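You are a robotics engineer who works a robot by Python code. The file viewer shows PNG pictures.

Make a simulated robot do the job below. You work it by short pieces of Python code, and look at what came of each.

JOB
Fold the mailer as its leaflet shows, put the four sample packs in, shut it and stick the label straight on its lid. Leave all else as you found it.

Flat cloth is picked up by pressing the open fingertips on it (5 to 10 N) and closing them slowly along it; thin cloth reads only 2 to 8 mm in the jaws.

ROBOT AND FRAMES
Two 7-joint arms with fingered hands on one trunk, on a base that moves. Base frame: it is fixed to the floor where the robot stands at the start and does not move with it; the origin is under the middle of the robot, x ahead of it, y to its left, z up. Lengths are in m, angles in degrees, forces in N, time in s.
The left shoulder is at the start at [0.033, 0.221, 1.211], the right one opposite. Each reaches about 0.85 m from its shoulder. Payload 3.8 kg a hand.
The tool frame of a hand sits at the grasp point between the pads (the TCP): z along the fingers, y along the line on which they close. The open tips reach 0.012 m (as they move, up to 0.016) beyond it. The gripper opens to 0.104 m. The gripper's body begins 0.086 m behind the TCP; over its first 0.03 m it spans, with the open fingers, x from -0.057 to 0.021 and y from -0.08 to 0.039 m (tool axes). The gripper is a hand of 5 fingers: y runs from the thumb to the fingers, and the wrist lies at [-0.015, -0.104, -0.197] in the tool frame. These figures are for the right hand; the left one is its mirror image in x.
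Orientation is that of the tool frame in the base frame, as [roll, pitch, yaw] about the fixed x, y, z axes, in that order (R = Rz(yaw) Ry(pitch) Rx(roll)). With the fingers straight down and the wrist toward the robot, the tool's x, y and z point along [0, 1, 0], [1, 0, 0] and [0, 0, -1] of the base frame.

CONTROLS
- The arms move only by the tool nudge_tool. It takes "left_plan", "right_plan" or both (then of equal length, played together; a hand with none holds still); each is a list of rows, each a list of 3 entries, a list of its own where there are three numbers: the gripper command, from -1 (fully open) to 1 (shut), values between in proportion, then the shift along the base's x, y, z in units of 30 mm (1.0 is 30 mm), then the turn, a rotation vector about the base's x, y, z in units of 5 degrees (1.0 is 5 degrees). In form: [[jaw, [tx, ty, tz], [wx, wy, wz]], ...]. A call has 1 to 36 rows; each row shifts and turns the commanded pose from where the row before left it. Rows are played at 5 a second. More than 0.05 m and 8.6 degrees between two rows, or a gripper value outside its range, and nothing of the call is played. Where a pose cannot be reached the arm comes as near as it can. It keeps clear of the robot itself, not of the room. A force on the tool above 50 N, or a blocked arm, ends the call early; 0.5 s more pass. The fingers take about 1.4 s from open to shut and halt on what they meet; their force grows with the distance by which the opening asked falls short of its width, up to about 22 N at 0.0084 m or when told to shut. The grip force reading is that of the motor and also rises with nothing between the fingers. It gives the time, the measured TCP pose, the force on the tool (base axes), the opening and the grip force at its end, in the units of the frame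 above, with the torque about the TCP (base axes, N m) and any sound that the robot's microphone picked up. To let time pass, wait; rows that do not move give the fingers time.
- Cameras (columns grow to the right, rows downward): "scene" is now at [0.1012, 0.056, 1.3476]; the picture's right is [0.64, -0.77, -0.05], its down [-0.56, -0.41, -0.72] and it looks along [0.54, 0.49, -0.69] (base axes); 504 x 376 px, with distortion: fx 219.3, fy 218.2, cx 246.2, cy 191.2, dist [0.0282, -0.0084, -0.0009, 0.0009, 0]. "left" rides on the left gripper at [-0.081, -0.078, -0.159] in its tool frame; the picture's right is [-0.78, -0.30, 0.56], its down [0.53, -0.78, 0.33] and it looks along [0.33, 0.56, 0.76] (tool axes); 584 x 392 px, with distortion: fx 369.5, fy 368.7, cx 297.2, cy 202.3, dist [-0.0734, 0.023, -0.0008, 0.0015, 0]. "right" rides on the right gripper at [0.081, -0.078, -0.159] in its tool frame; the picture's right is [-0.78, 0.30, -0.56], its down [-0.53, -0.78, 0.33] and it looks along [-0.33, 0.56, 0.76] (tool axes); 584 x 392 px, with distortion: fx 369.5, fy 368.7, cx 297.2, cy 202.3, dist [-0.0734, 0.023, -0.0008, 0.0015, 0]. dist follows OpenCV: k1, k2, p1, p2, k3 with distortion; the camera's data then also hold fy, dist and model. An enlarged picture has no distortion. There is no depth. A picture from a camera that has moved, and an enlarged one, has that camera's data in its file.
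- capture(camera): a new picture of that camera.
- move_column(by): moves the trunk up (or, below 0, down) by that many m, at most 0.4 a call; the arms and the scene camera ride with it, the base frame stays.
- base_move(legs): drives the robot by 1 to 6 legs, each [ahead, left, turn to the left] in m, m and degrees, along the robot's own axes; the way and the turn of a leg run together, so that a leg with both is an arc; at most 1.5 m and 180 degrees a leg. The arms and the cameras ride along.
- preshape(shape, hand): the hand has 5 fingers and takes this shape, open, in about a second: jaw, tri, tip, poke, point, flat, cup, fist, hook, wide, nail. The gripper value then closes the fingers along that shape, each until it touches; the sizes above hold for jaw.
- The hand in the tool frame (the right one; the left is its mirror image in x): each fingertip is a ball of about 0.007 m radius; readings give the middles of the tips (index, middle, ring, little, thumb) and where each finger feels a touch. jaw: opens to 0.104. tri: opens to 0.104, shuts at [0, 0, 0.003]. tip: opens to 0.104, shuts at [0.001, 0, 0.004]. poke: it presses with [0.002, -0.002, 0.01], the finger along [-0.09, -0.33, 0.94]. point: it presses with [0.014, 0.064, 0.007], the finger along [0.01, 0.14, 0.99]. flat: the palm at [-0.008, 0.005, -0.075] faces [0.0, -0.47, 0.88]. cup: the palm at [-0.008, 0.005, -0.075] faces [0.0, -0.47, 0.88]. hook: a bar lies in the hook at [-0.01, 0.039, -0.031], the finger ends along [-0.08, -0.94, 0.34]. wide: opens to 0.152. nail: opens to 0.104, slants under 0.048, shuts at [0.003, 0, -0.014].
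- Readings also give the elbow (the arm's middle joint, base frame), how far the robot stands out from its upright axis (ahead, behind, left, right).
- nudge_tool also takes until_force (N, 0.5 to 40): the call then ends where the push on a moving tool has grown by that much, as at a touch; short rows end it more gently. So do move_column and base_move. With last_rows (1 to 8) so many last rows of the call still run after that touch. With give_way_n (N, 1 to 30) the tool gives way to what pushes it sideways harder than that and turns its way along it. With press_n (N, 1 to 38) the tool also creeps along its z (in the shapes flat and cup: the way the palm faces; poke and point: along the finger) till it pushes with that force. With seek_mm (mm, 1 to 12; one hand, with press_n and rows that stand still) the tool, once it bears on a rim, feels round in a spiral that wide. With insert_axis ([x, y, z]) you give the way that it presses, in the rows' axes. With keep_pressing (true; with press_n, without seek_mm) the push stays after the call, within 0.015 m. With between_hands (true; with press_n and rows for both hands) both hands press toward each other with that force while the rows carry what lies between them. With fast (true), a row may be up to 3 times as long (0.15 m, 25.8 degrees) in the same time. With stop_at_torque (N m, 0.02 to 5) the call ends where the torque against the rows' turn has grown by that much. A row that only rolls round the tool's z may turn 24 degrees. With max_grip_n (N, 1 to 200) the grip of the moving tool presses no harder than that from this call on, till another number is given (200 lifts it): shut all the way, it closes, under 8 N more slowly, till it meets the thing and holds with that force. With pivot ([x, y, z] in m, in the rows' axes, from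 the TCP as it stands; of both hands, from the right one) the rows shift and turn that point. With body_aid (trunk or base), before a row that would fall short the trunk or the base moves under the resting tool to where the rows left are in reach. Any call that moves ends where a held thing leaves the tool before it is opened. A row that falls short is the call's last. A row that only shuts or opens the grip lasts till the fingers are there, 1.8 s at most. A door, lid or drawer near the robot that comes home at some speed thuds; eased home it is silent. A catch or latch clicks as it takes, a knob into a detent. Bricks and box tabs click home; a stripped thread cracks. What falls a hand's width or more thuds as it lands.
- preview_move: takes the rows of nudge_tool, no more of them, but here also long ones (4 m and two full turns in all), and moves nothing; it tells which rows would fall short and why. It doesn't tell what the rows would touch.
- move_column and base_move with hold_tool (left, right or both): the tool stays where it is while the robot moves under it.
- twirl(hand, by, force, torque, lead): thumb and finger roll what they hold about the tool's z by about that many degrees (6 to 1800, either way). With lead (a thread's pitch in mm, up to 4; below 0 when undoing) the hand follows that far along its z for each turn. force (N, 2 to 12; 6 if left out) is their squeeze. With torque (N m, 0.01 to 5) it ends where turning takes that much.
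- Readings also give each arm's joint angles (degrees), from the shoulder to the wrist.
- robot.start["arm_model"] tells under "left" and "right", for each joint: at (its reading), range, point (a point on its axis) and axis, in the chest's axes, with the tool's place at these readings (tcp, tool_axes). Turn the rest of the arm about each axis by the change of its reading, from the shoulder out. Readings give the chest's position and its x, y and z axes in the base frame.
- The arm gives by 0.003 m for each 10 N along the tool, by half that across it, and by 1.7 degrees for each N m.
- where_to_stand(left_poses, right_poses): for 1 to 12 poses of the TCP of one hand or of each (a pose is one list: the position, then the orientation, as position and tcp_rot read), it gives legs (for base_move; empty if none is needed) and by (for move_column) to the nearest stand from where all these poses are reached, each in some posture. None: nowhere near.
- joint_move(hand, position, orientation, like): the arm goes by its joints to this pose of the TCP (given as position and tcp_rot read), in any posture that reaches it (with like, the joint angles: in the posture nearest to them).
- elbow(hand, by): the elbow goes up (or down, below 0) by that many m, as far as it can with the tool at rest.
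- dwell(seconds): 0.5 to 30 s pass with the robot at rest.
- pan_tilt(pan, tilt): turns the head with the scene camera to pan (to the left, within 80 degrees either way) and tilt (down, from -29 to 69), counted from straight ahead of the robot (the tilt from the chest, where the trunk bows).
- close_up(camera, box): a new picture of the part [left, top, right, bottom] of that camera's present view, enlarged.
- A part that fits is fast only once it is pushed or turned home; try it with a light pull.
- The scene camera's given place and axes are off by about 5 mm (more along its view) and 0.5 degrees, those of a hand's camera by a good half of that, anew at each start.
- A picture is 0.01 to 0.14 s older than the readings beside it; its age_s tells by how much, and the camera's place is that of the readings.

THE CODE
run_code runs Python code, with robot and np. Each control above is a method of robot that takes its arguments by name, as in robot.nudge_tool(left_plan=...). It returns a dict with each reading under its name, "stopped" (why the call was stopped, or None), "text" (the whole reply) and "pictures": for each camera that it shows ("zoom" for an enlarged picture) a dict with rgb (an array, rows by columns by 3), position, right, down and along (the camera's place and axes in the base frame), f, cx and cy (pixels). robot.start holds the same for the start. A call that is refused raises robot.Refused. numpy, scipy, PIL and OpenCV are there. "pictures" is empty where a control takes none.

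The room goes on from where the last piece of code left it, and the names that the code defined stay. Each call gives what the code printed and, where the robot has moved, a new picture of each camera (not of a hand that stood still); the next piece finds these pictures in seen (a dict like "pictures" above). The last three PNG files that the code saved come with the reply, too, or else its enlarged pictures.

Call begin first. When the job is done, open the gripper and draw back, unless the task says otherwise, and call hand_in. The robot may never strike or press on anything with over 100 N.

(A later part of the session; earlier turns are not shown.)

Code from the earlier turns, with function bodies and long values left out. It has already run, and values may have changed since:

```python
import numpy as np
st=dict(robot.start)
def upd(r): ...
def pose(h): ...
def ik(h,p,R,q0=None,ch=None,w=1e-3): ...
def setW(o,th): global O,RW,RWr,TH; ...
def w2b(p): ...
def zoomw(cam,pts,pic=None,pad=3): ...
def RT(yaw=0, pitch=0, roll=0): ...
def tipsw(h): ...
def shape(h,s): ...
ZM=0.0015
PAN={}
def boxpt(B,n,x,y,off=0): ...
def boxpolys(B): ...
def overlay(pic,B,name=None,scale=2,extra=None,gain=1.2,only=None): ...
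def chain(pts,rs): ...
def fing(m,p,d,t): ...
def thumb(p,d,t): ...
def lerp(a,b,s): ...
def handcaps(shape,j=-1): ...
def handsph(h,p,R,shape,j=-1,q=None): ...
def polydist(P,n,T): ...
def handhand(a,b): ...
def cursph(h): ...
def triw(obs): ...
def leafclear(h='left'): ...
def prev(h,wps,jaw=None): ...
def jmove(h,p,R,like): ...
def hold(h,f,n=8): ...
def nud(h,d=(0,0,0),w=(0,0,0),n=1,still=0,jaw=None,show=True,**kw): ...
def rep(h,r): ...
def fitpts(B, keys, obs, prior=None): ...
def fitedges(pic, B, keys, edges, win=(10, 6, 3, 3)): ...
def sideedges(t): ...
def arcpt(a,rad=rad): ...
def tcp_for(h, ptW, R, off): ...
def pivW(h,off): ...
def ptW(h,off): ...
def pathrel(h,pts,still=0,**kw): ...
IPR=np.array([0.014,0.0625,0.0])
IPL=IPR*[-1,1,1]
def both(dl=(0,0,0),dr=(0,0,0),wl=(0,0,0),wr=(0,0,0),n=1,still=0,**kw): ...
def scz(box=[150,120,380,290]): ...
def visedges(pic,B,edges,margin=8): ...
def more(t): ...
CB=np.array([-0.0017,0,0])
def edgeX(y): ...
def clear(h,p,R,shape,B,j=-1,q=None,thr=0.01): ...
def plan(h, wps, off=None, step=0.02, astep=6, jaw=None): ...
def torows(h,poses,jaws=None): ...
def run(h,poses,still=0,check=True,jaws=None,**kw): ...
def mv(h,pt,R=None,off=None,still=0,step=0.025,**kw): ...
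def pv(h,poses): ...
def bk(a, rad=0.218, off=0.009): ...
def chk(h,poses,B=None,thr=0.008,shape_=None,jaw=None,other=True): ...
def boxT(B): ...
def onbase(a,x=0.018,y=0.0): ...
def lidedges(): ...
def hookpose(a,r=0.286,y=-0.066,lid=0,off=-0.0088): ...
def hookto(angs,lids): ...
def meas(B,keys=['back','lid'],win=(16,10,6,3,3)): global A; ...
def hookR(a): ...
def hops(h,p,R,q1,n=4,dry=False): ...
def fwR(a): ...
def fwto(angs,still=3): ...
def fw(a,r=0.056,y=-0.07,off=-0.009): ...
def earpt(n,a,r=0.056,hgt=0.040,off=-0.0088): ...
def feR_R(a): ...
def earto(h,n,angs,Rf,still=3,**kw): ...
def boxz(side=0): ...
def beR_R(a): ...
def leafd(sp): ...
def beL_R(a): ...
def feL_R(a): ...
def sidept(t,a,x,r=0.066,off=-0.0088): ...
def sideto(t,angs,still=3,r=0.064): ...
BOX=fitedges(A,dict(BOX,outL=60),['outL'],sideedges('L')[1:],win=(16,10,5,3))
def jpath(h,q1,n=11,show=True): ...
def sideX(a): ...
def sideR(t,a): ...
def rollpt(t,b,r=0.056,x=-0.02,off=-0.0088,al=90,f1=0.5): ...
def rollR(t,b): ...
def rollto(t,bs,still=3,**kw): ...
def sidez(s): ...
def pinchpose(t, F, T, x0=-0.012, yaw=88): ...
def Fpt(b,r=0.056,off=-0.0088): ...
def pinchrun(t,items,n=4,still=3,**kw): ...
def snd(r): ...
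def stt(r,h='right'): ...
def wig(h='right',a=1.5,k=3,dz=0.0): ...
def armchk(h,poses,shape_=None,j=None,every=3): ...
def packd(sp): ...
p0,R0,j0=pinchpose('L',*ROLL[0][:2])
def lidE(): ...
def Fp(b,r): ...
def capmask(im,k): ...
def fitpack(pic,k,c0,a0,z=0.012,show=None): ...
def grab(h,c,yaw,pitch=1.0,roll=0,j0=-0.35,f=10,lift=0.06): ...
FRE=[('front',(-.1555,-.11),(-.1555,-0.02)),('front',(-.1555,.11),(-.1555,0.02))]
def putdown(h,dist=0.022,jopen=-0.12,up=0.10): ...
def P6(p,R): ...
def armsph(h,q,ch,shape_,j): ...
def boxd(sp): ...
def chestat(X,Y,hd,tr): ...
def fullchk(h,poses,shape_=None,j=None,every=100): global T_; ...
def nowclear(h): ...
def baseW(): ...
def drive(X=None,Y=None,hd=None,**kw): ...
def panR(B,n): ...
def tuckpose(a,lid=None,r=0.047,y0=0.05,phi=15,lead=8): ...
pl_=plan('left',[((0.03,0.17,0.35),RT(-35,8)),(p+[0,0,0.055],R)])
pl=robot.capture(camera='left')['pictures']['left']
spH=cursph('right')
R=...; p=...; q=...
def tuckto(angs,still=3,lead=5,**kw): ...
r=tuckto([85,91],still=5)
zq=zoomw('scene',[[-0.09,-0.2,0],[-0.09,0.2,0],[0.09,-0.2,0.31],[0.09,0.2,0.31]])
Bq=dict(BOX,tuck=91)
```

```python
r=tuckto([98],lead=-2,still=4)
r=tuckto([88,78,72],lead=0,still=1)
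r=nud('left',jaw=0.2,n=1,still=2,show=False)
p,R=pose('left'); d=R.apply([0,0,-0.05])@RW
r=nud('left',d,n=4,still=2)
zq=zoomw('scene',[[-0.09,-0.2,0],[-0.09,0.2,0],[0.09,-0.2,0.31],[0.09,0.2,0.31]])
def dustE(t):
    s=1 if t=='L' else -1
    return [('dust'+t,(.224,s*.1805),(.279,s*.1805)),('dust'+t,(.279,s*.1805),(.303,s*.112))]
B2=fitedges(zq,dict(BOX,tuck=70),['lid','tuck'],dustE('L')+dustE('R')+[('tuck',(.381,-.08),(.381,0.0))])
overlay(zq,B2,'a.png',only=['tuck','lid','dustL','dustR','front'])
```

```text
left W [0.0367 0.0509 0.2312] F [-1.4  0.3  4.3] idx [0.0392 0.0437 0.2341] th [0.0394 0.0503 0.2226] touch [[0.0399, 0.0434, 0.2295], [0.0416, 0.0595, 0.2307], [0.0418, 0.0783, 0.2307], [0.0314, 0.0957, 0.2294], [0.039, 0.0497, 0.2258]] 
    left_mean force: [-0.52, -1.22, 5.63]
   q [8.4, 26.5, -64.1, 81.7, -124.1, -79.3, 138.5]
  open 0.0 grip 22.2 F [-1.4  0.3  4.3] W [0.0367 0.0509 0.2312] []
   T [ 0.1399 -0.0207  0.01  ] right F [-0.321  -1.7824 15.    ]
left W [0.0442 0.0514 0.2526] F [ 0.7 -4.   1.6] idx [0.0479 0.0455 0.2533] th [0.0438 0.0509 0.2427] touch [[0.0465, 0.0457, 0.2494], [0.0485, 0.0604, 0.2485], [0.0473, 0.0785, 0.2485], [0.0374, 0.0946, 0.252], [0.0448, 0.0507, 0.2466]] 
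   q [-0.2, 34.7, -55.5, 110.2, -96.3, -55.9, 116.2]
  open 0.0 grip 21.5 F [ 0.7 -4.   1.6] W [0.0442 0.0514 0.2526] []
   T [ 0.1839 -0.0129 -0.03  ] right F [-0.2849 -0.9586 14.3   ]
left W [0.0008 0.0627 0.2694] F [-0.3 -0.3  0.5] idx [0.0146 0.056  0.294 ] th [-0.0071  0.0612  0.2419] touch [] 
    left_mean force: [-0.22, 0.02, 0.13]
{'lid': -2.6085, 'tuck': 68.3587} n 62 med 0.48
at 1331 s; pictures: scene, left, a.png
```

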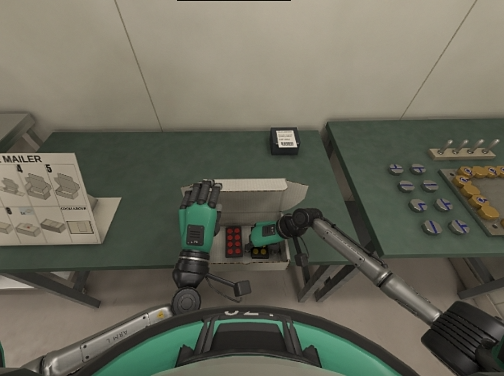

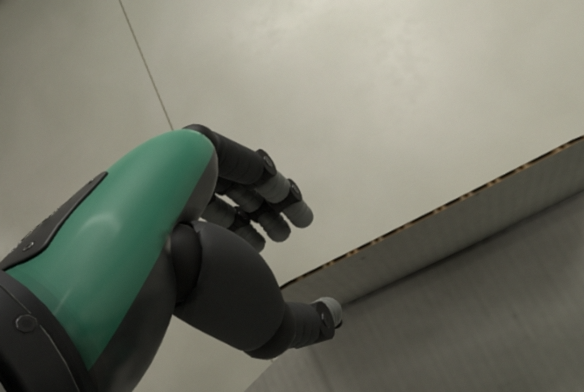

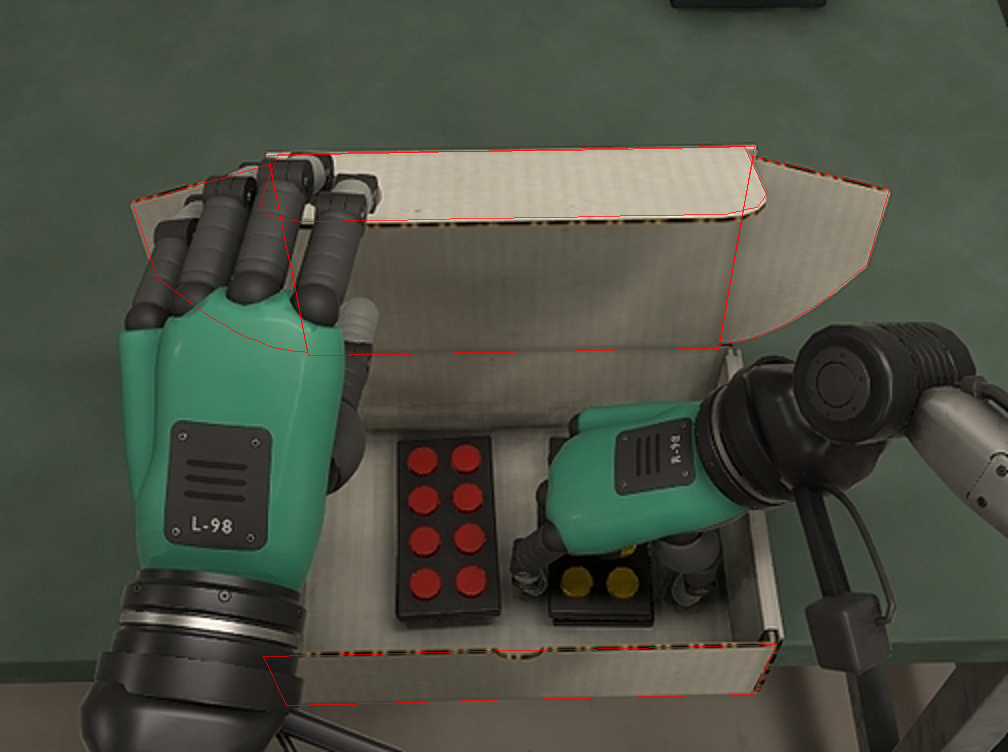

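```python
BOX.update(lid=B2['lid'],tuck=69)
def dustpt(t,a,s=0.052,d=0.043,off=-0.0088,lid=None):
    sg=1 if t=='L' else -1; Bq=dict(BOX); Bq['dust'+t]=a
    if lid is not None: Bq['lid']=lid
    return boxpt(Bq,'dust'+t,0.156+s,sg*(0.112+d),off)+CB,Bq
def dustR_(t,a): return RT((-1 if t=='L' else 1)*np.interp(a,[0,40,90,130],[100,85,70,50]),np.interp(a,[0,40,90,130],[20,25,40,55]))
def dustchk(t,angs):
    h='left' if t=='L' else 'right'; IP=IPL if t=='L' else IPR; q=[10,45,-10,100,90,-80,-75]; o=cursph('right' if t=='L' else 'left')
    for a in angs:
        p,Bq=dustpt(t,a); R=dustR_(t,a); tp=tcp_for(h,p,R,IP); q,e,ea=ik(h,w2b(tp),R,q0=q); sp=armsph(h,q,None,'point',-1)
        # clearance of everything but the tip
        P,r_,TT=handsph(h,tp,R,'point',-1,q); m=np.linalg.norm(P-p,axis=1)>0.02; T=boxT(Bq)
        cl={n:round(float((polydist(P[m],n,T)-r_[m]).min()*1000),1) for n in PAN}; cl={k:v for k,v in cl.items() if v<20}
        print(a,p.round(3),np.round(q),round(e,1),'leaf',leafd(sp),cl,'hh',handhand((P,r_,TT),o)[0])
dustchk('L',[0,20,40,65,90,110,128])
```

```text
0 [0.09  0.153 0.131] [  54.   17.  -22.   12.   81.  -94. -123.] 0.3 leaf 0.059 {'dustL': -0.6} hh 183.9
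20 [0.075 0.153 0.133] [  33.   24.  -14.   45.   87.  -91. -106.] 0.0 leaf 0.052 {'dustL': 2.0} hh 178.7
40 [0.061 0.149 0.134] [ 20.  26.  -8.  60.  90. -86. -99.] 0.0 leaf 0.067 {'dustL': 5.1} hh 169.9
65 [0.046 0.136 0.135] [ 10.  24.  -2.  68.  95. -81. -99.] 0.0 leaf 0.086 {'dustL': 10.4} hh 154.6
90 [0.038 0.119 0.136] [   2.   19.    3.   72.   99.  -76. -102.] 0.0 leaf 0.111 {'dustL': 15.3} hh 136.6
110 [0.037 0.104 0.136] [  -5.   11.    8.   75.  103.  -70. -107.] 0.0 leaf 0.145 {'dustL': 18.4} hh 122.1
128 [0.041 0.09  0.136] [  -8.    3.   12.   75.  108.  -66. -116.] 0.0 leaf 0.176 {'outL': 19.6, 'strL': 18.7} hh 110.8
at 1331 s; pictures: none, as the robot has not moved
```

```python
pl_=plan('left',[((-0.03,0.13,0.26),RT(-35,55)),((0.0,0.24,0.17),RT(-65,35))]); chk('left',pl_,thr=0.025); fullchk('left',pl_,every=4); pv('left',pl_)
r=run('left',pl_,still=0); r=shape('left','point')
r=upd(robot.move_column(by=-0.08,hold_tool='both')); print(r['stopped'],r['left_joint angles'],ptW('right',[0,0,0]),r['right_contact_force'],r.get('right_still pressing with'))
r=hold('right',14)
def dustR_(t,a): return RT((-1 if t=='L' else 1)*np.interp(a,[0,40,90,130],[96,85,70,50]),np.interp(a,[0,40,90,130],[18,25,40,55]))
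p0=dustpt('L',0)[0]
pl_=plan('left',[(p0+[-0.04,0.075,0.02],RT(-80,22)),(p0+[0.014,0.055,0.0],dustR_('L',0)),(p0+[0.010,0,0],dustR_('L',0))],IPL); chk('left',pl_,thr=0.012); fullchk('left',pl_,every=4); pv('left',pl_)
```

```text
chk 14 {'tuck': (20.2, (11, 28, 4), 0)} other hand (152.0, [-81.0, -78.0, -159.0], [81.0, -78.0, -159.0], 0)
   4 [-0.025  0.119  0.262] [ -5.  71. -53. 129. -97. -43. 136.] leaf 0.34 box 0.037 elbow [-0.36  0.49  0.45]
   8 [-0.019  0.171  0.226] [  47.   83. -100.  119. -119.  -36.  172.] leaf 0.262 box 0.061 elbow [-0.32  0.5   0.51]
   12 [-0.004  0.226  0.181] [  90.   77. -147.  109. -121.  -38.  172.] leaf 0.213 box 0.063 elbow [-0.28  0.5   0.54]
   13 [0.   0.24 0.17] [  89.   76. -147.  107. -122.  -38.  172.] leaf 0.201 box 0.067 elbow [-0.28  0.5   0.54]
min leaf 0.201 box 0.02 max err 9.3
14 left hand would fall short: row 10, 11, 12, 13, 14 (row 10: joint 3, 7 at its end (1 is at the shoulder); short by 0.008 m and 2.0 degrees; another posture of the arm reaches the last pose; with body_aid the robot looks for a place from which the rows are in reach)
NOT RUN: left hand would fall short: row 10, 11, 12, 13, 14 (row 10: joint 3, 7 at its end (1 is at the shoulder); short by 0.008 m and 2.0 degrees; another posture of the arm reaches the last pose; with body_aid the robot looks for a place from which the rows are in reach)
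Traceback (most recent call last):
  File "code196", line 2, in <module>
    r=run('left',pl_,still=0); r=shape('left','point')
  File "code60", line 38, in run
    if not t.startswith('every row'): print('NOT RUN:',t); raise RuntimeError(t)
                                                           ^^^^^^^^^^^^^^^^^^^^^
RuntimeError: left hand would fall short: row 10, 11, 12, 13, 14 (row 10: joint 3, 7 at its end (1 is at the shoulder); short by 0.008 m and 2.0 degrees; another posture of the arm reaches the last pose; with body_aid the robot looks for a place from which the rows are in reach)
at 1331 s; pictures: scene
```

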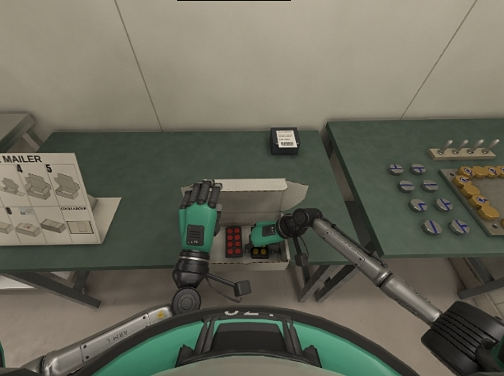

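```python
pl_=plan('left',[((-0.005,0.16,0.255),RT(-5,55)),((0.03,0.23,0.2),RT(-10,20)),((0.02,0.25,0.16),RT(-70,20))]); chk('left',pl_,thr=0.025); fullchk('left',pl_,every=3); pv('left',pl_)
```

```text
chk 21 {'tuck': (18.6, (-6, 28, 4), 1)} other hand (142.6, [-81.0, -78.0, -159.0], [81.0, -78.0, -159.0], 0)
   3 [-0.004  0.141  0.258] [-12.  55. -48. 129. -81. -58. 109.] leaf 0.313 box 0.035 elbow [-0.39  0.45  0.38]
   6 [0.007 0.183 0.237] [-11.  67. -43. 133. -57. -52. 104.] leaf 0.264 box 0.064 elbow [-0.37  0.48  0.43]
   9 [0.024 0.218 0.209] [ -1.  75. -42. 131. -22. -42.  89.] leaf 0.217 box 0.043 elbow [-0.34  0.5   0.47]
   12 [0.028 0.234 0.192] [  5.  81. -45. 124.  -7. -23.  76.] leaf 0.203 box 0.046 elbow [-0.34  0.5   0.5 ]
   15 [0.025 0.24  0.18 ] [ 48.  83. -88. 115.  -1.   1.  67.] leaf 0.197 box 0.05 elbow [-0.32  0.5   0.52]
   18 [0.022 0.246 0.168] [ 59.  79. -97. 102. -19.  24.  76.] leaf 0.169 box 0.052 elbow [-0.3   0.5   0.51]
   20 [0.02 0.25 0.16] [ 60.  74. -98.  93. -22.  38.  73.] leaf 0.141 box 0.055 elbow [-0.27  0.49  0.51]
min leaf 0.141 box 0.019 max err 0.01
21 every row is in reach
at 1331 s; pictures: scene
```

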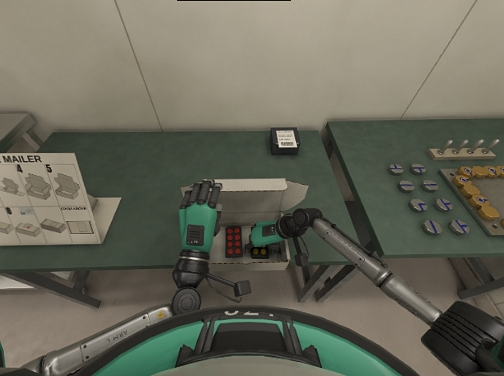

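```python
pl_=plan('left',[((-0.005,0.16,0.255),RT(-3,55)),((0.03,0.24,0.2),RT(-5,15))]); r=run('left',pl_,still=0); r=shape('left','point')
ph=np.array([0.02,0.27,0.14]); Rh=RT(-70,20)
q,e,ea=ik('left',w2b(ph),Rh,q0=[0,40,0,95,90,-70,-65]); print(np.round(q),e); m=jpath('left',q)
```

```text
left W [0.0283 0.2402 0.2   ] F [-0.5  0.  -0.6] idx [0.0557 0.2313 0.2031] th [0.0018 0.2419 0.1894] touch [] 
   q [2.6, 74.3, -38.3, 129.5, 2.8, -46.3, 73.1]
[ -3.  38.   2.  88.  95. -73. -83.] 0.0005051479567539612
0.0 [0.0287 0.2403 0.2002] leaf 0.204 box 0.037 minz 0.209 other 0.264
0.1 [0.0356 0.2639 0.1847] leaf 0.180 box 0.054 minz 0.186 other 0.272
0.2 [0.037  0.2828 0.1701] leaf 0.162 box 0.068 minz 0.164 other 0.273
0.3 [0.0344 0.2962 0.1569] leaf 0.149 box 0.076 minz 0.144 other 0.279
0.4 [0.0293 0.3039 0.1455] leaf 0.142 box 0.079 minz 0.127 other 0.289
0.5 [0.0233 0.3061 0.1364] leaf 0.140 box 0.076 minz 0.115 other 0.281
0.6 [0.0178 0.3034 0.1299] leaf 0.141 box 0.072 minz 0.110 other 0.268
0.7 [0.0141 0.297  0.1266] leaf 0.145 box 0.066 minz 0.112 other 0.253
0.8 [0.013  0.288  0.1269] leaf 0.140 box 0.061 minz 0.120 other 0.239
0.9 [0.0149 0.2783 0.1313] leaf 0.132 box 0.058 minz 0.135 other 0.230
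1.0 [0.02 0.27 0.14] leaf 0.123 box 0.058 minz 0.154 other 0.227
min leaf/box/z/other [0.123 0.037 0.11  0.227]
at 1336 s; pictures: scene, left
```

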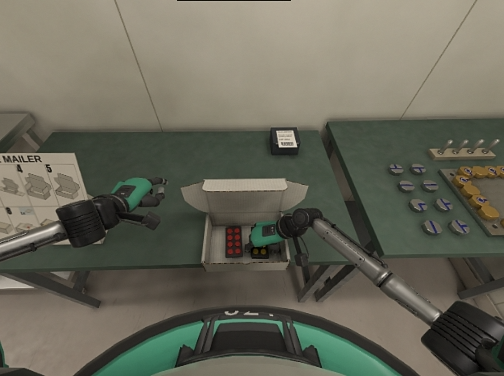

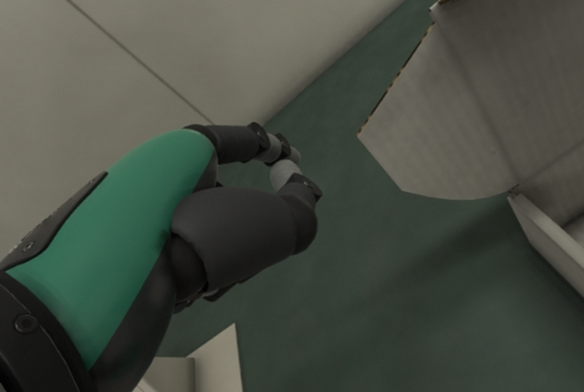

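```python
r=jmove('left',ph,Rh,q)
r=upd(robot.move_column(by=-0.08,hold_tool='both')); print(r['stopped'],r['left_joint angles'],ptW('right',[0,0,0]),r['right_contact_force'],r.get('right_still pressing with'))
r=hold('right',14)
zq=zoomw('scene',[[-0.09,-0.2,0],[-0.09,0.2,0],[0.09,-0.2,0.31],[0.09,0.2,0.31]])
B2=fitedges(zq,BOX,['x','y','yaw','lid','tuck'],dustE('L')+dustE('R')+[('tuck',(.381,-.08),(.381,0.08))]+FRE); BOX.update(B2)
def dustR_(t,a): return RT((-1 if t=='L' else 1)*np.interp(a,[0,40,90,130],[96,85,70,50]),np.interp(a,[0,40,90,130],[18,25,40,55]))
p0=dustpt('L',0)[0]
pl_=plan('left',[(p0+[0.016,0.06,0.005],dustR_('L',0)),(p0+[0.010,0,0],dustR_('L',0))],IPL); chk('left',pl_,thr=0.012); fullchk('left',pl_,every=4); pv('left',pl_)
```

```text
left W [0.0188 0.2702 0.1398] q [-2.6, 38.4, 1.8, 87.7, 95.2, -73.4, -83.2] None
None [-4.2, 43.0, 8.4, 100.5, 97.2, -76.3, -71.4] [-0.0259 -0.0534  0.0139] [2.0, -0.6, 13.2] 14
hold None [-0.0258 -0.053   0.0139] F [ 0.0855  0.2876 15.3   ] [[0.0032, 0.0436, 0.0123], None, None, None, [0.0041, -0.0483, 0.0108]] [[-0.0005, 0.04, 0.0042], [-0.0093, -0.0039, -0.0491], [-0.0248, -0.0072, -0.0563], [-0.0357, -0.0083, -0.0633], [-0.0001, -0.0426, 0.0032]]
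{'x': -0.0011, 'y': -0.0029, 'yaw': 0.6694, 'lid': -2.7903, 'tuck': 68.7428} n 117 med 0.26
chk 9 {'dustL': (8.0, (-13, 61, -17), 8)} other hand (190.0, [-14.0, 62.0, 0.0], [-28.0, 25.0, -80.0], 8)
   4 [0.127 0.271 0.117] [  46.   31.  -19.   44.   88. -101. -102.] leaf -0.001 box 0.034 elbow [-0.16  0.36  0.32]
   8 [0.121 0.211 0.112] [ 40.  28. -19.  56.  88. -96. -94.] leaf 0.058 box 0.008 elbow [-0.17  0.35  0.29]
min leaf -0.001 box 0.008 max err 0.0
9 every row is in reach
at 1343 s; pictures: scene, left, 1155_zoom.png
```

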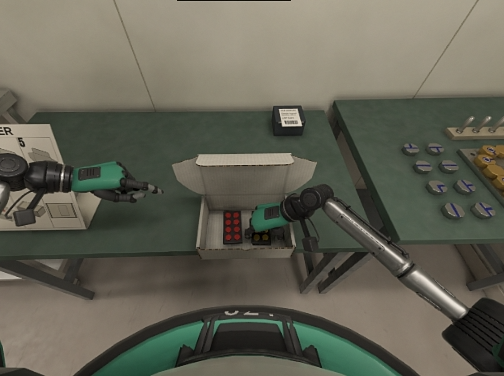

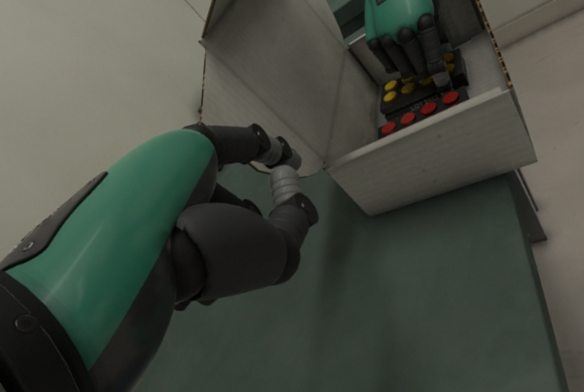

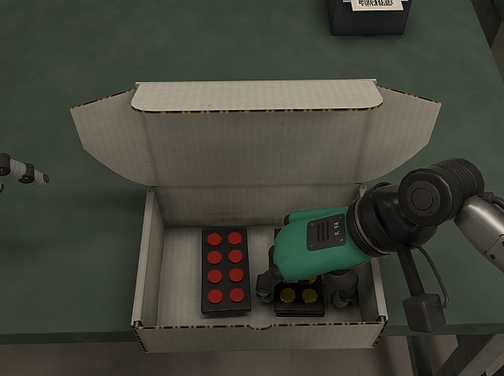

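```python
print(ptW('left',IPL),p0)
pl_=plan('left',[(p0+[-0.03,0.05,0.005],RT(-55,15)),(p0+[0.018,0.042,0.0],RT(-58,12)),(p0+[0.018,0.018,0],RT(-78,14)),(p0+[0.010,0,0],dustR_('L',0))],IPL,step=0.012); chk('left',pl_,thr=0.012); fullchk('left',pl_,every=2); pv('left',pl_)
```

```text
[0.0263 0.2099 0.161 ] [0.0911 0.1532 0.1314]
chk 17 {'dustL': (8.0, (-13, 61, -17), 16)} other hand (190.0, [-14.0, 62.0, 0.0], [-28.0, 25.0, -80.0], 16)
   2 [0.033 0.263 0.125] [ -7.  42.   8. 106.  87. -67. -60.] leaf 0.135 box 0.033 elbow [-0.36  0.41  0.26]
   4 [0.048 0.259 0.12 ] [ -5.  41.   5. 105.  82. -65. -55.] leaf 0.132 box 0.021 elbow [-0.35  0.41  0.26]
   6 [0.068 0.257 0.119] [  2.  41.   0. 101.  81. -67. -55.] leaf 0.119 box 0.015 elbow [-0.33  0.41  0.26]
   8 [0.089 0.255 0.118] [  8.  40.  -4.  96.  80. -68. -56.] leaf 0.108 box 0.021 elbow [-0.3   0.4   0.26]
   10 [0.099 0.245 0.117] [ 17.  38.  -8.  87.  84. -75. -66.] leaf 0.088 box 0.015 elbow [-0.27  0.39  0.26]
   12 [0.11  0.233 0.116] [ 25.  35. -12.  77.  86. -83. -76.] leaf 0.068 box 0.014 elbow [-0.24  0.38  0.27]
   14 [0.116 0.223 0.114] [ 32.  32. -15.  68.  88. -89. -85.] leaf 0.056 box 0.011 elbow [-0.21  0.37  0.28]
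   16 [0.121 0.211 0.112] [ 40.  28. -19.  56.  88. -96. -94.] leaf 0.058 box 0.008 elbow [-0.17  0.35  0.29]
min leaf 0.055 box 0.008 max err 0.0
17 every row is in reach
at 1343 s; pictures: scene
```

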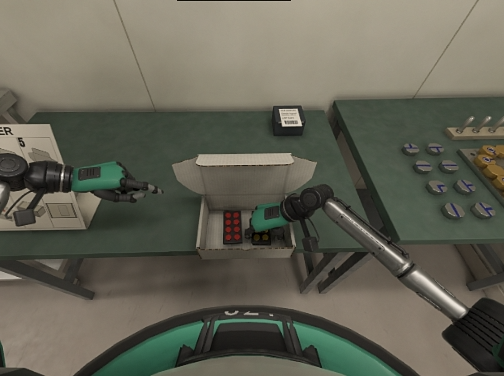

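```python
r=run('left',pl_,still=1); nowclear('left')
def dustto(t,angs,still=3,**kw):
    h='left' if t=='L' else 'right'; o='right' if t=='L' else 'left'
    r=run(h,plan(h,[(dustpt(t,a,**kw)[0],dustR_(t,a)) for a in angs],IPL if t=='L' else IPR,step=0.006,astep=4),still=still); print('   other F',np.array(r[o+'_contact_force'])@RW); return r
r=dustto('L',[0,10,20,30]); r=dustto('L',[40,50]); nowclear('left')
def look(B=None,name='a.png',only=('tuck','lid','dustL','dustR','front')):
    zq=zoomw('scene',[[BOX['x']-0.09,BOX['y']-0.2,0],[BOX['x']-0.09,BOX['y']+0.2,0],[BOX['x']+0.09,BOX['y']-0.2,0.26],[BOX['x']+0.09,BOX['y']+0.2,0.26]])
    overlay(zq,B,name,only=only); return zq
zq=look(dict(BOX,dustL=50))
```

```text
left W [0.1225 0.2097 0.1125] F [-0.6 -0.2 -0.5] idx [0.1025 0.1516 0.132 ] th [0.1038 0.19   0.1473] touch [] 
   q [40.3, 28.8, -20.1, 55.9, 89.5, -95.3, -94.4]
now leaf 0.058 box 0.009 elbow [-0.17  0.35  0.29]
left W [0.0805 0.213  0.1075] F [ 1.7  1.5 -1.2] idx [0.0694 0.1555 0.1316] th [0.0651 0.1939 0.1442] touch [[0.064, 0.1531, 0.1311], None, None, None, None] 
    left_mean force: [1.5, 1.22, -0.23]
   q [23.3, 33.3, -11.2, 73.5, 95.2, -88.4, -86.8]
   other F [ 0.6167 -1.4351 14.3   ]
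left W [0.0625 0.2009 0.1073] F [ 4.   1.8 -1.1] idx [0.0576 0.144  0.1371] th [0.0486 0.1837 0.1455] touch [[0.0534, 0.138, 0.1358], None, None, None, None] 
    left_mean force: [2.04, 3.75, -0.41]
   q [13.9, 33.1, -5.9, 81.2, 98.3, -82.9, -84.6]
   other F [-0.8315 -0.6918 13.9   ]
now leaf 0.071 box 0.014 elbow [-0.28  0.37  0.25]
at 1351 s; pictures: scene, left, a.png
```

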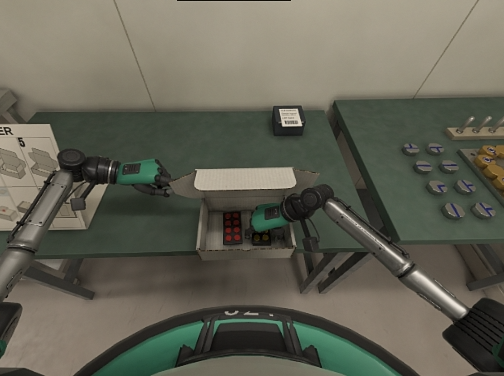

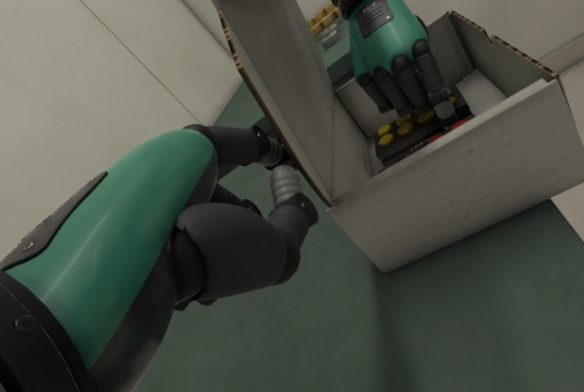

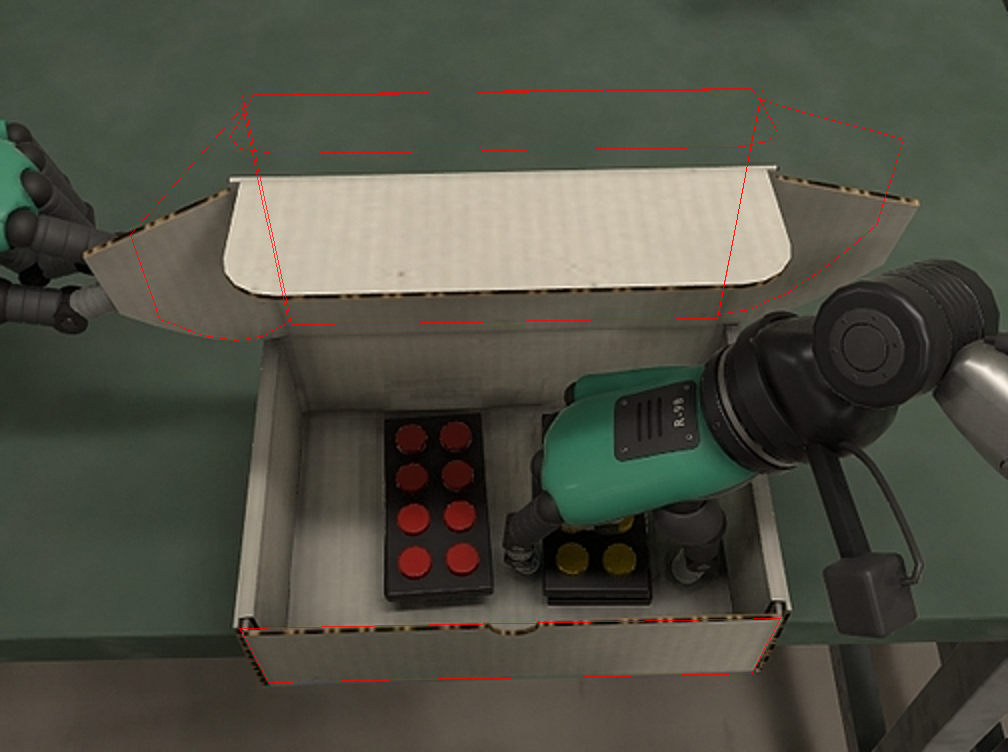

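```python
TKE=[('tuck',(.381,-.08),(.381,0.08)),('lid',(.309,-.1),(.309,0.1))]
B2=fitedges(zq,dict(BOX,lid=15,dustL=28),['lid','dustL','tuck'],dustE('L')+dustE('R')+TKE[:1],win=(14,10,6,3))
overlay(zq,B2,'a.png',only=('tuck','lid','dustL','dustR','front','strL'))
def inpanel(B,n,p):
    R,t=boxT(B)[n]; return R.T@(np.array(p)-CB-t)
print(inpanel(B2,'dustL',tipsw('left')[0])-[0.156,0.112,ZM])
z=robot.close_up(camera='left',box=[260,130,400,230])['pictures']['zoom']; overlay(z,None,'b.png',gain=2.0)
```

```text
{'lid': 13.6782, 'dustL': 16.7468, 'tuck': 66.5034} n 80 med 0.5
[ 0.0593  0.0348 -0.0015]
at 1351 s; pictures: a.png, b.png
```

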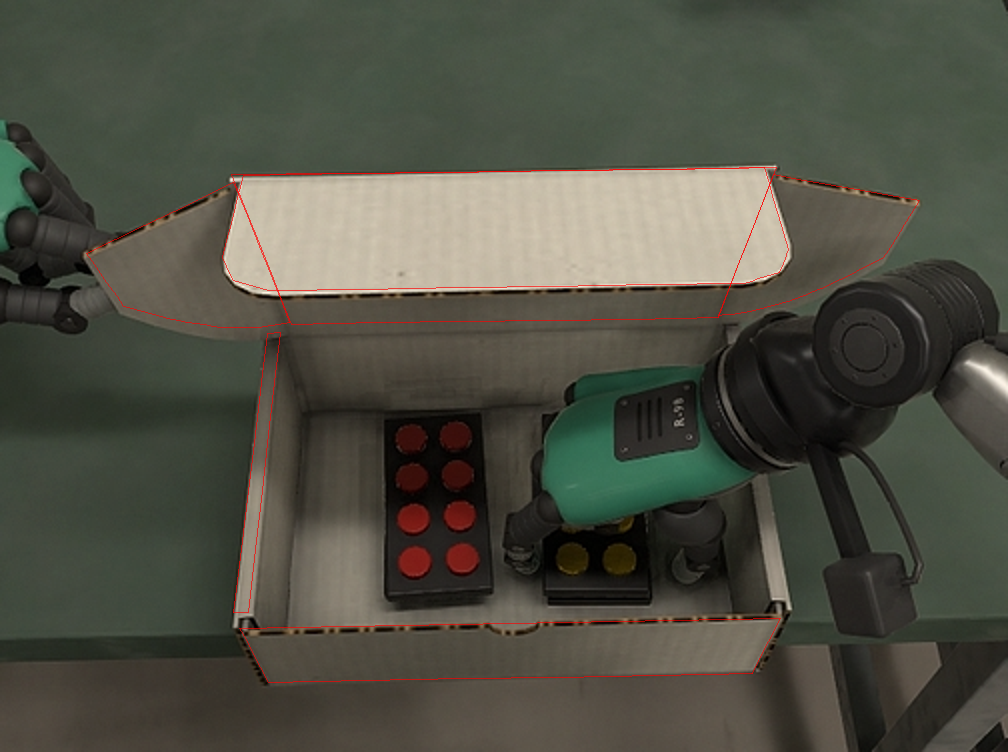

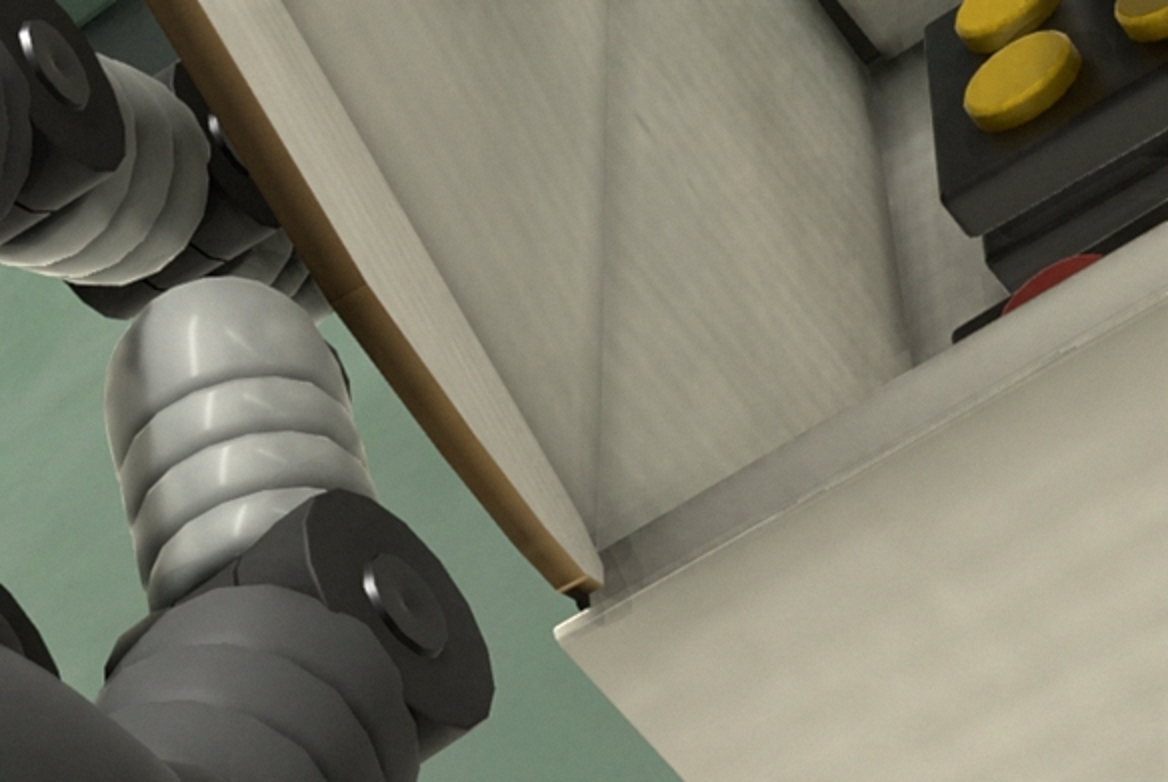

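```python
tp=ptW('left',IPL); print(tp)
for dY,dX in ((-0.006,0.0),(-0.012,-0.001),(-0.018,-0.003)):
    r=mv('left',tp+[dX,dY,0],dustR_('L',55),IPL,still=2,step=0.004)
zq=look(); B2=fitedges(zq,dict(BOX,back=91,lid=3,dustL=60),['back','lid','dustL','tuck'],dustE('L')+dustE('R')+TKE[:1],win=(20,14,10,6,3))
overlay(zq,B2,'a.png',only=('tuck','lid','dustL','dustR','front','strL')); print(inpanel(B2,'dustL',tipsw('left')[0])-[0.156,0.112,ZM])
```

```text
[0.0566 0.1444 0.1369]
left W [0.0623 0.1954 0.1062] F [3.2 3.5 1.4] idx [0.0569 0.1387 0.1365] th [0.0484 0.1786 0.1445] touch [[0.0535, 0.1326, 0.1351], None, None, None, None] 
    left_mean force: [2.3, 3.59, 0.84]
   q [12.1, 32.4, -5.0, 82.7, 98.6, -81.1, -84.8]
left W [0.0597 0.1889 0.1053] F [4.5 3.8 0.8] idx [0.0544 0.1325 0.1362] th [0.0461 0.1725 0.144 ] touch [[0.0512, 0.1286, 0.1342], None, None, None, None] 
    left_mean force: [2.77, 3.97, 0.83]
   q [12.0, 32.0, -5.3, 83.1, 98.5, -80.9, -84.0]
left W [0.0583 0.1816 0.1072] F [3.5 2.7 1.1] idx [0.0535 0.1261 0.1398] th [0.0419 0.1653 0.1458] touch [[0.0487, 0.1194, 0.1354], None, None, None, [0.0348, 0.1701, 0.1401]] 
    left_mean force: [3.48, 4.74, 1.07]
   q [11.4, 31.6, -5.6, 84.5, 97.9, -80.1, -83.4]
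{'back': 96.2088, 'lid': 9.016, 'dustL': 15.342, 'tuck': 25.0055} n 71 med 0.51
[ 0.0608  0.0147 -0.0065]
at 1354 s; pictures: scene, left, a.png
```

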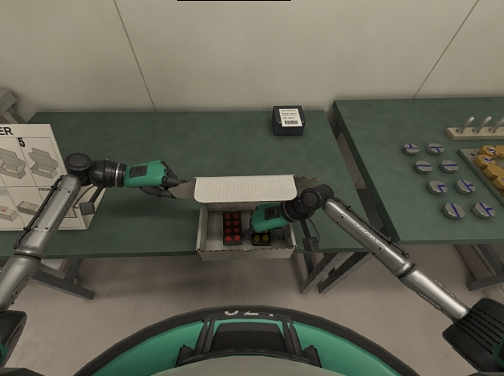

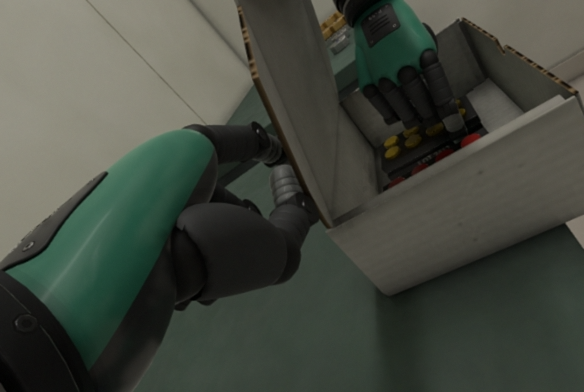

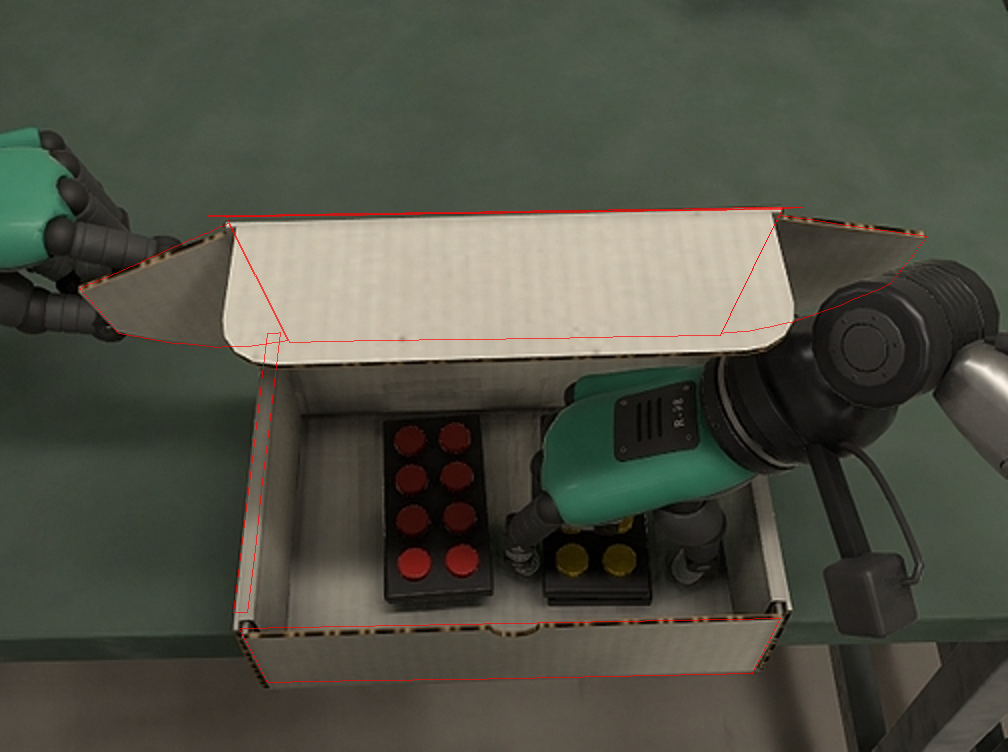

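```python
pl_=plan('left',[((0.062,0.145,0.135),dustR_('L',50)),((0.085,0.160,0.132),dustR_('L',25)),((0.105,0.168,0.132),RT(-80,14)),((0.108,0.196,0.132),RT(-58,12)),((0.05,0.215,0.14),RT(-55,15))],IPL,step=0.008); fullchk('left',pl_)
r=run('left',pl_,still=3)
zq=look(); B2=fitedges(zq,dict(BOX,dustL=3),['back','lid','dustL','tuck'],dustE('L')+dustE('R')+TKE[:1],win=(14,10,6,3))
overlay(zq,B2,'a.png',only=('tuck','lid','dustL','dustR','front','strL','back'))
```

```text
21 [0.027 0.272 0.124] [-11.  41.  11. 109.  84. -66. -57.] leaf 0.14 box 0.042 elbow [-0.38  0.41  0.26]
min leaf 0.045 box -0.009 max err 0.0
left W [0.0242 0.2715 0.1226] F [ 0.6 -1.  -0.3] idx [0.0472 0.213  0.1383] th [0.0219 0.2419 0.1564] touch [] 
    left_mean force: [-0.07, -0.24, 0.5]
   q [-11.5, 44.0, 9.1, 108.7, 85.9, -63.4, -56.1]
{'back': 86.4994, 'lid': 9.8404, 'dustL': 14.1453, 'tuck': 37.532} n 76 med 0.43
at 1359 s; pictures: scene, left, a.png
```

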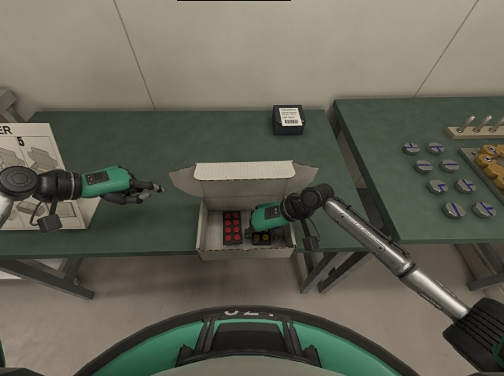

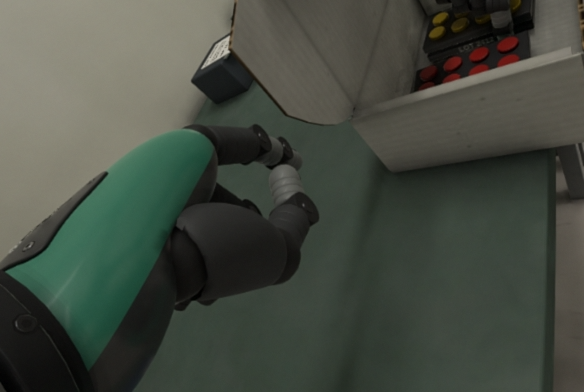

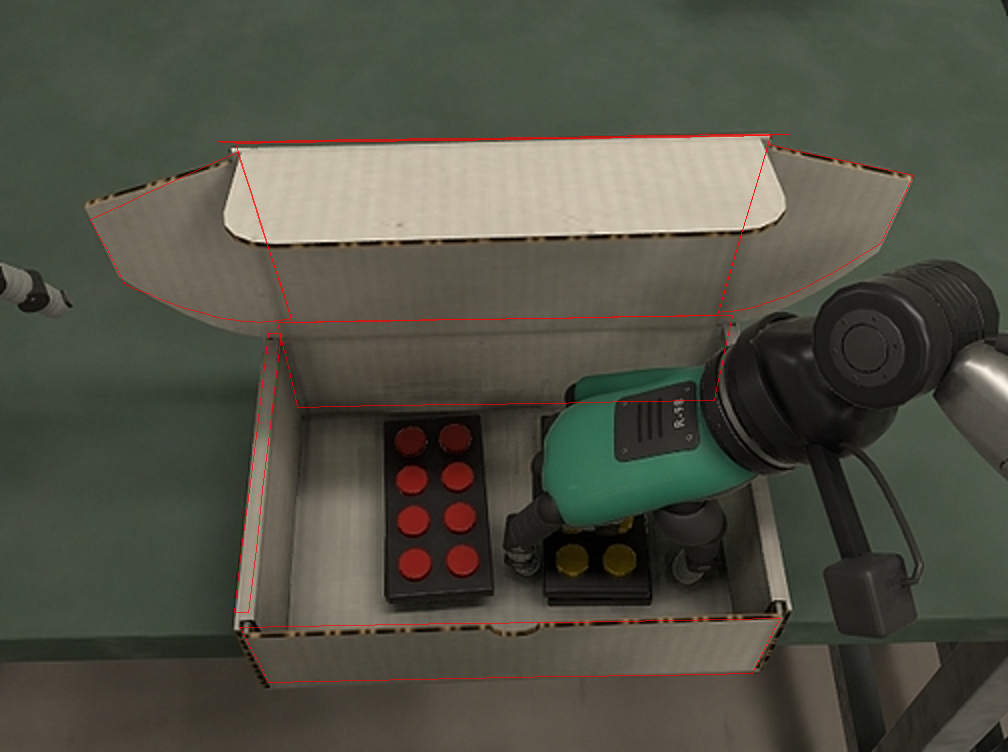

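```python
def dustE2(t):
    s=1 if t=='L' else -1
    return dustE(t)+[('dust'+t,(.195,s*.162),(.224,s*.1805)),('dust'+t,(.175,s*.145),(.195,s*.162))]
WLE=[('outL',(-.075,.2015),(.06,.2015)),('outR',(-.075,-.2015),(-.05,-.2015)),('front',(-.0785,-.11),(-.0785,.11))]
def refit(zq,B0,keys,edges,win=(10,6,4,3),name='a.png'):
    B=fitedges(zq,B0,keys,edges,win=win); overlay(zq,B,name,only=('tuck','lid','dustL','dustR','front','strL','strR','back')); return B
B2=refit(zq,dict(BOX,x=-0.003,back=89,lid=5,dustL=3,tuck=68),['x','y','yaw','lid','dustL','tuck'],dustE2('L')+dustE('R')+TKE[:1]+FRE+[('tuck',(.32,.107),(.36,.107)),('tuck',(.32,-.107),(.36,-.107))])
def lidpt(ang,s,y,off=0.0088):
    Bq=dict(BOX); Bq['lid']=ang; return boxpt(Bq,'lid',0.156+s,y,off)+CB,Bq
BOX.update(B2); q=st['left_joint angles']
for a in (12,0,-20,-35,-50):
    p,Bq=lidpt(a,0.11,0.085); R=RT(-35,np.interp(a,[-50,12],[35,62])); tp=tcp_for('left',p,R,IPL); q,e,ea=ik('left',w2b(tp),R,q0=q)
    print(a,p.round(3),np.round(q),round(e,1),clear('left',tp,R,'point',Bq,-1,q,0.02),handhand(handsph('left',tp,R,'point',-1,q),cursph('right'))[0])
```

```text
{'x': -0.0038, 'y': -0.0024, 'yaw': 1.1883, 'lid': 5.5521, 'dustL': 6.6288, 'tuck': 67.7663} n 141 med 0.33
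12 [0.044 0.084 0.187] [ -24.   -8.   11.  109.  107.  -50. -108.] 0.0 {'lid': (1.7, (-14, 62, 0)), 'dustL': (15.5, (40, 18, -46))} 126.9
0 [0.067 0.084 0.191] [-22.  -4.   9. 112.  97. -44. -97.] 0.0 {'lid': (1.7, (-14, 62, 0)), 'dustL': (13.3, (40, 18, -46))} 135.9
-20 [0.105 0.085 0.186] [-15.  -1.   7. 112.  78. -43. -76.] 0.0 {'lid': (1.6, (-14, 62, 0)), 'dustL': (12.0, (40, 18, -46))} 148.2
-35 [0.131 0.085 0.174] [-10.   0.   7. 111.  65. -46. -64.] 0.0 {'lid': (1.4, (-14, 62, 0)), 'dustL': (13.0, (40, 18, -46))} 157.0
-50 [0.153 0.086 0.155] [ -4.   0.   6. 107.  55. -49. -56.] 0.0 {'lid': (1.1, (-14, 62, 0)), 'dustL': (13.6, (38, -2, -45))} 163.1
at 1359 s; pictures: a.png
```

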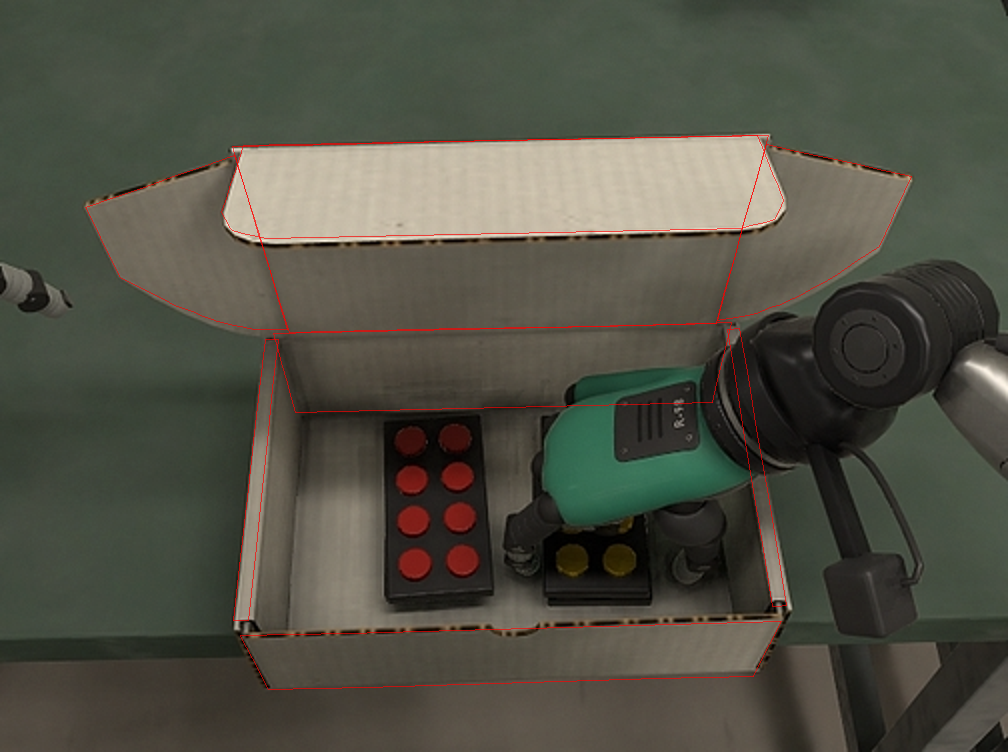

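```python
Rl=lambda a: RT(-30,np.interp(a,[-50,12],[35,60]))
pl_=plan('left',[((0.02,0.17,0.17),RT(-40,45)),((0.025,0.10,0.185),Rl(12)),(lidpt(12,0.11,0.085)[0],Rl(12))],IPL,step=0.015); chk('left',pl_,thr=0.015); pv('left',pl_)
r=run('left',pl_,still=0)
r=run('left',plan('left',[(lidpt(a,0.11,0.085)[0],Rl(a)) for a in (0,-12,-24,-36,-48)],IPL,step=0.008),still=5)
print('right F',np.array(r['right_contact_force'])@RW)
r=run('left',plan('left',[(lidpt(a,0.11,0.085)[0],Rl(a)) for a in (-36,-24,-12,0)],IPL,step=0.012),still=1)
r=mv('left',(0.02,0.2,0.19),RT(-45,55),IPL,still=1)
zq=look(); B2=refit(zq,dict(BOX,lid=-20),['x','y','yaw','lid','dustL','tuck'],dustE2('L')+dustE('R')+TKE[:1]+FRE,win=(16,10,6,3))
```

```text
chk 13 {'lid': (14.0, (-14, 62, 0), 12)} other hand (124.4, [-16.0, 10.0, -29.0], [-11.0, 28.0, -79.0], 12)
13 every row is in reach
left W [0.0257 0.1116 0.1319] F [0.1 0.7 1.1] idx [0.0458 0.0831 0.1866] th [0.0093 0.0991 0.1719] touch [] 
   q [-28.8, 8.4, -1.6, 112.9, 127.1, -28.8, -121.1]
left W [0.1121 0.1232 0.123 ] F [-1.5 -0.4  2.4] idx [0.1489 0.0852 0.1604] th [0.1102 0.1025 0.1629] touch [[0.1567, 0.0849, 0.1591], None, None, None, None] 
    left_mean force: [-1.25, -0.9, 1.44]
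   q [20.4, 57.6, -53.4, 110.8, 151.0, 16.3, -97.5]
right F [-0.4946 -1.3135 13.6   ]
left W [0.0443 0.1129 0.1374] F [-0.1 -0.4 -0.2] idx [0.0684 0.0826 0.1874] th [0.0313 0.0989 0.1781] touch [] 
   q [-25.3, 14.0, -3.7, 115.3, 113.4, -20.8, -102.7]
left W [0.0061 0.2351 0.1391] F [-0.5 -0.4  0.2] idx [0.0222 0.1991 0.1904] th [-0.0104  0.2249  0.1797] touch [] 
   q [-27.1, 25.6, 15.7, 105.5, 128.8, -52.2, -101.8]
{'x': -0.0021, 'y': -0.0048, 'yaw': 1.5939, 'lid': -32.0604, 'dustL': 8.2214, 'tuck': 75.5482} n 128 med 0.55
at 1370 s; pictures: scene, left, a.png
```

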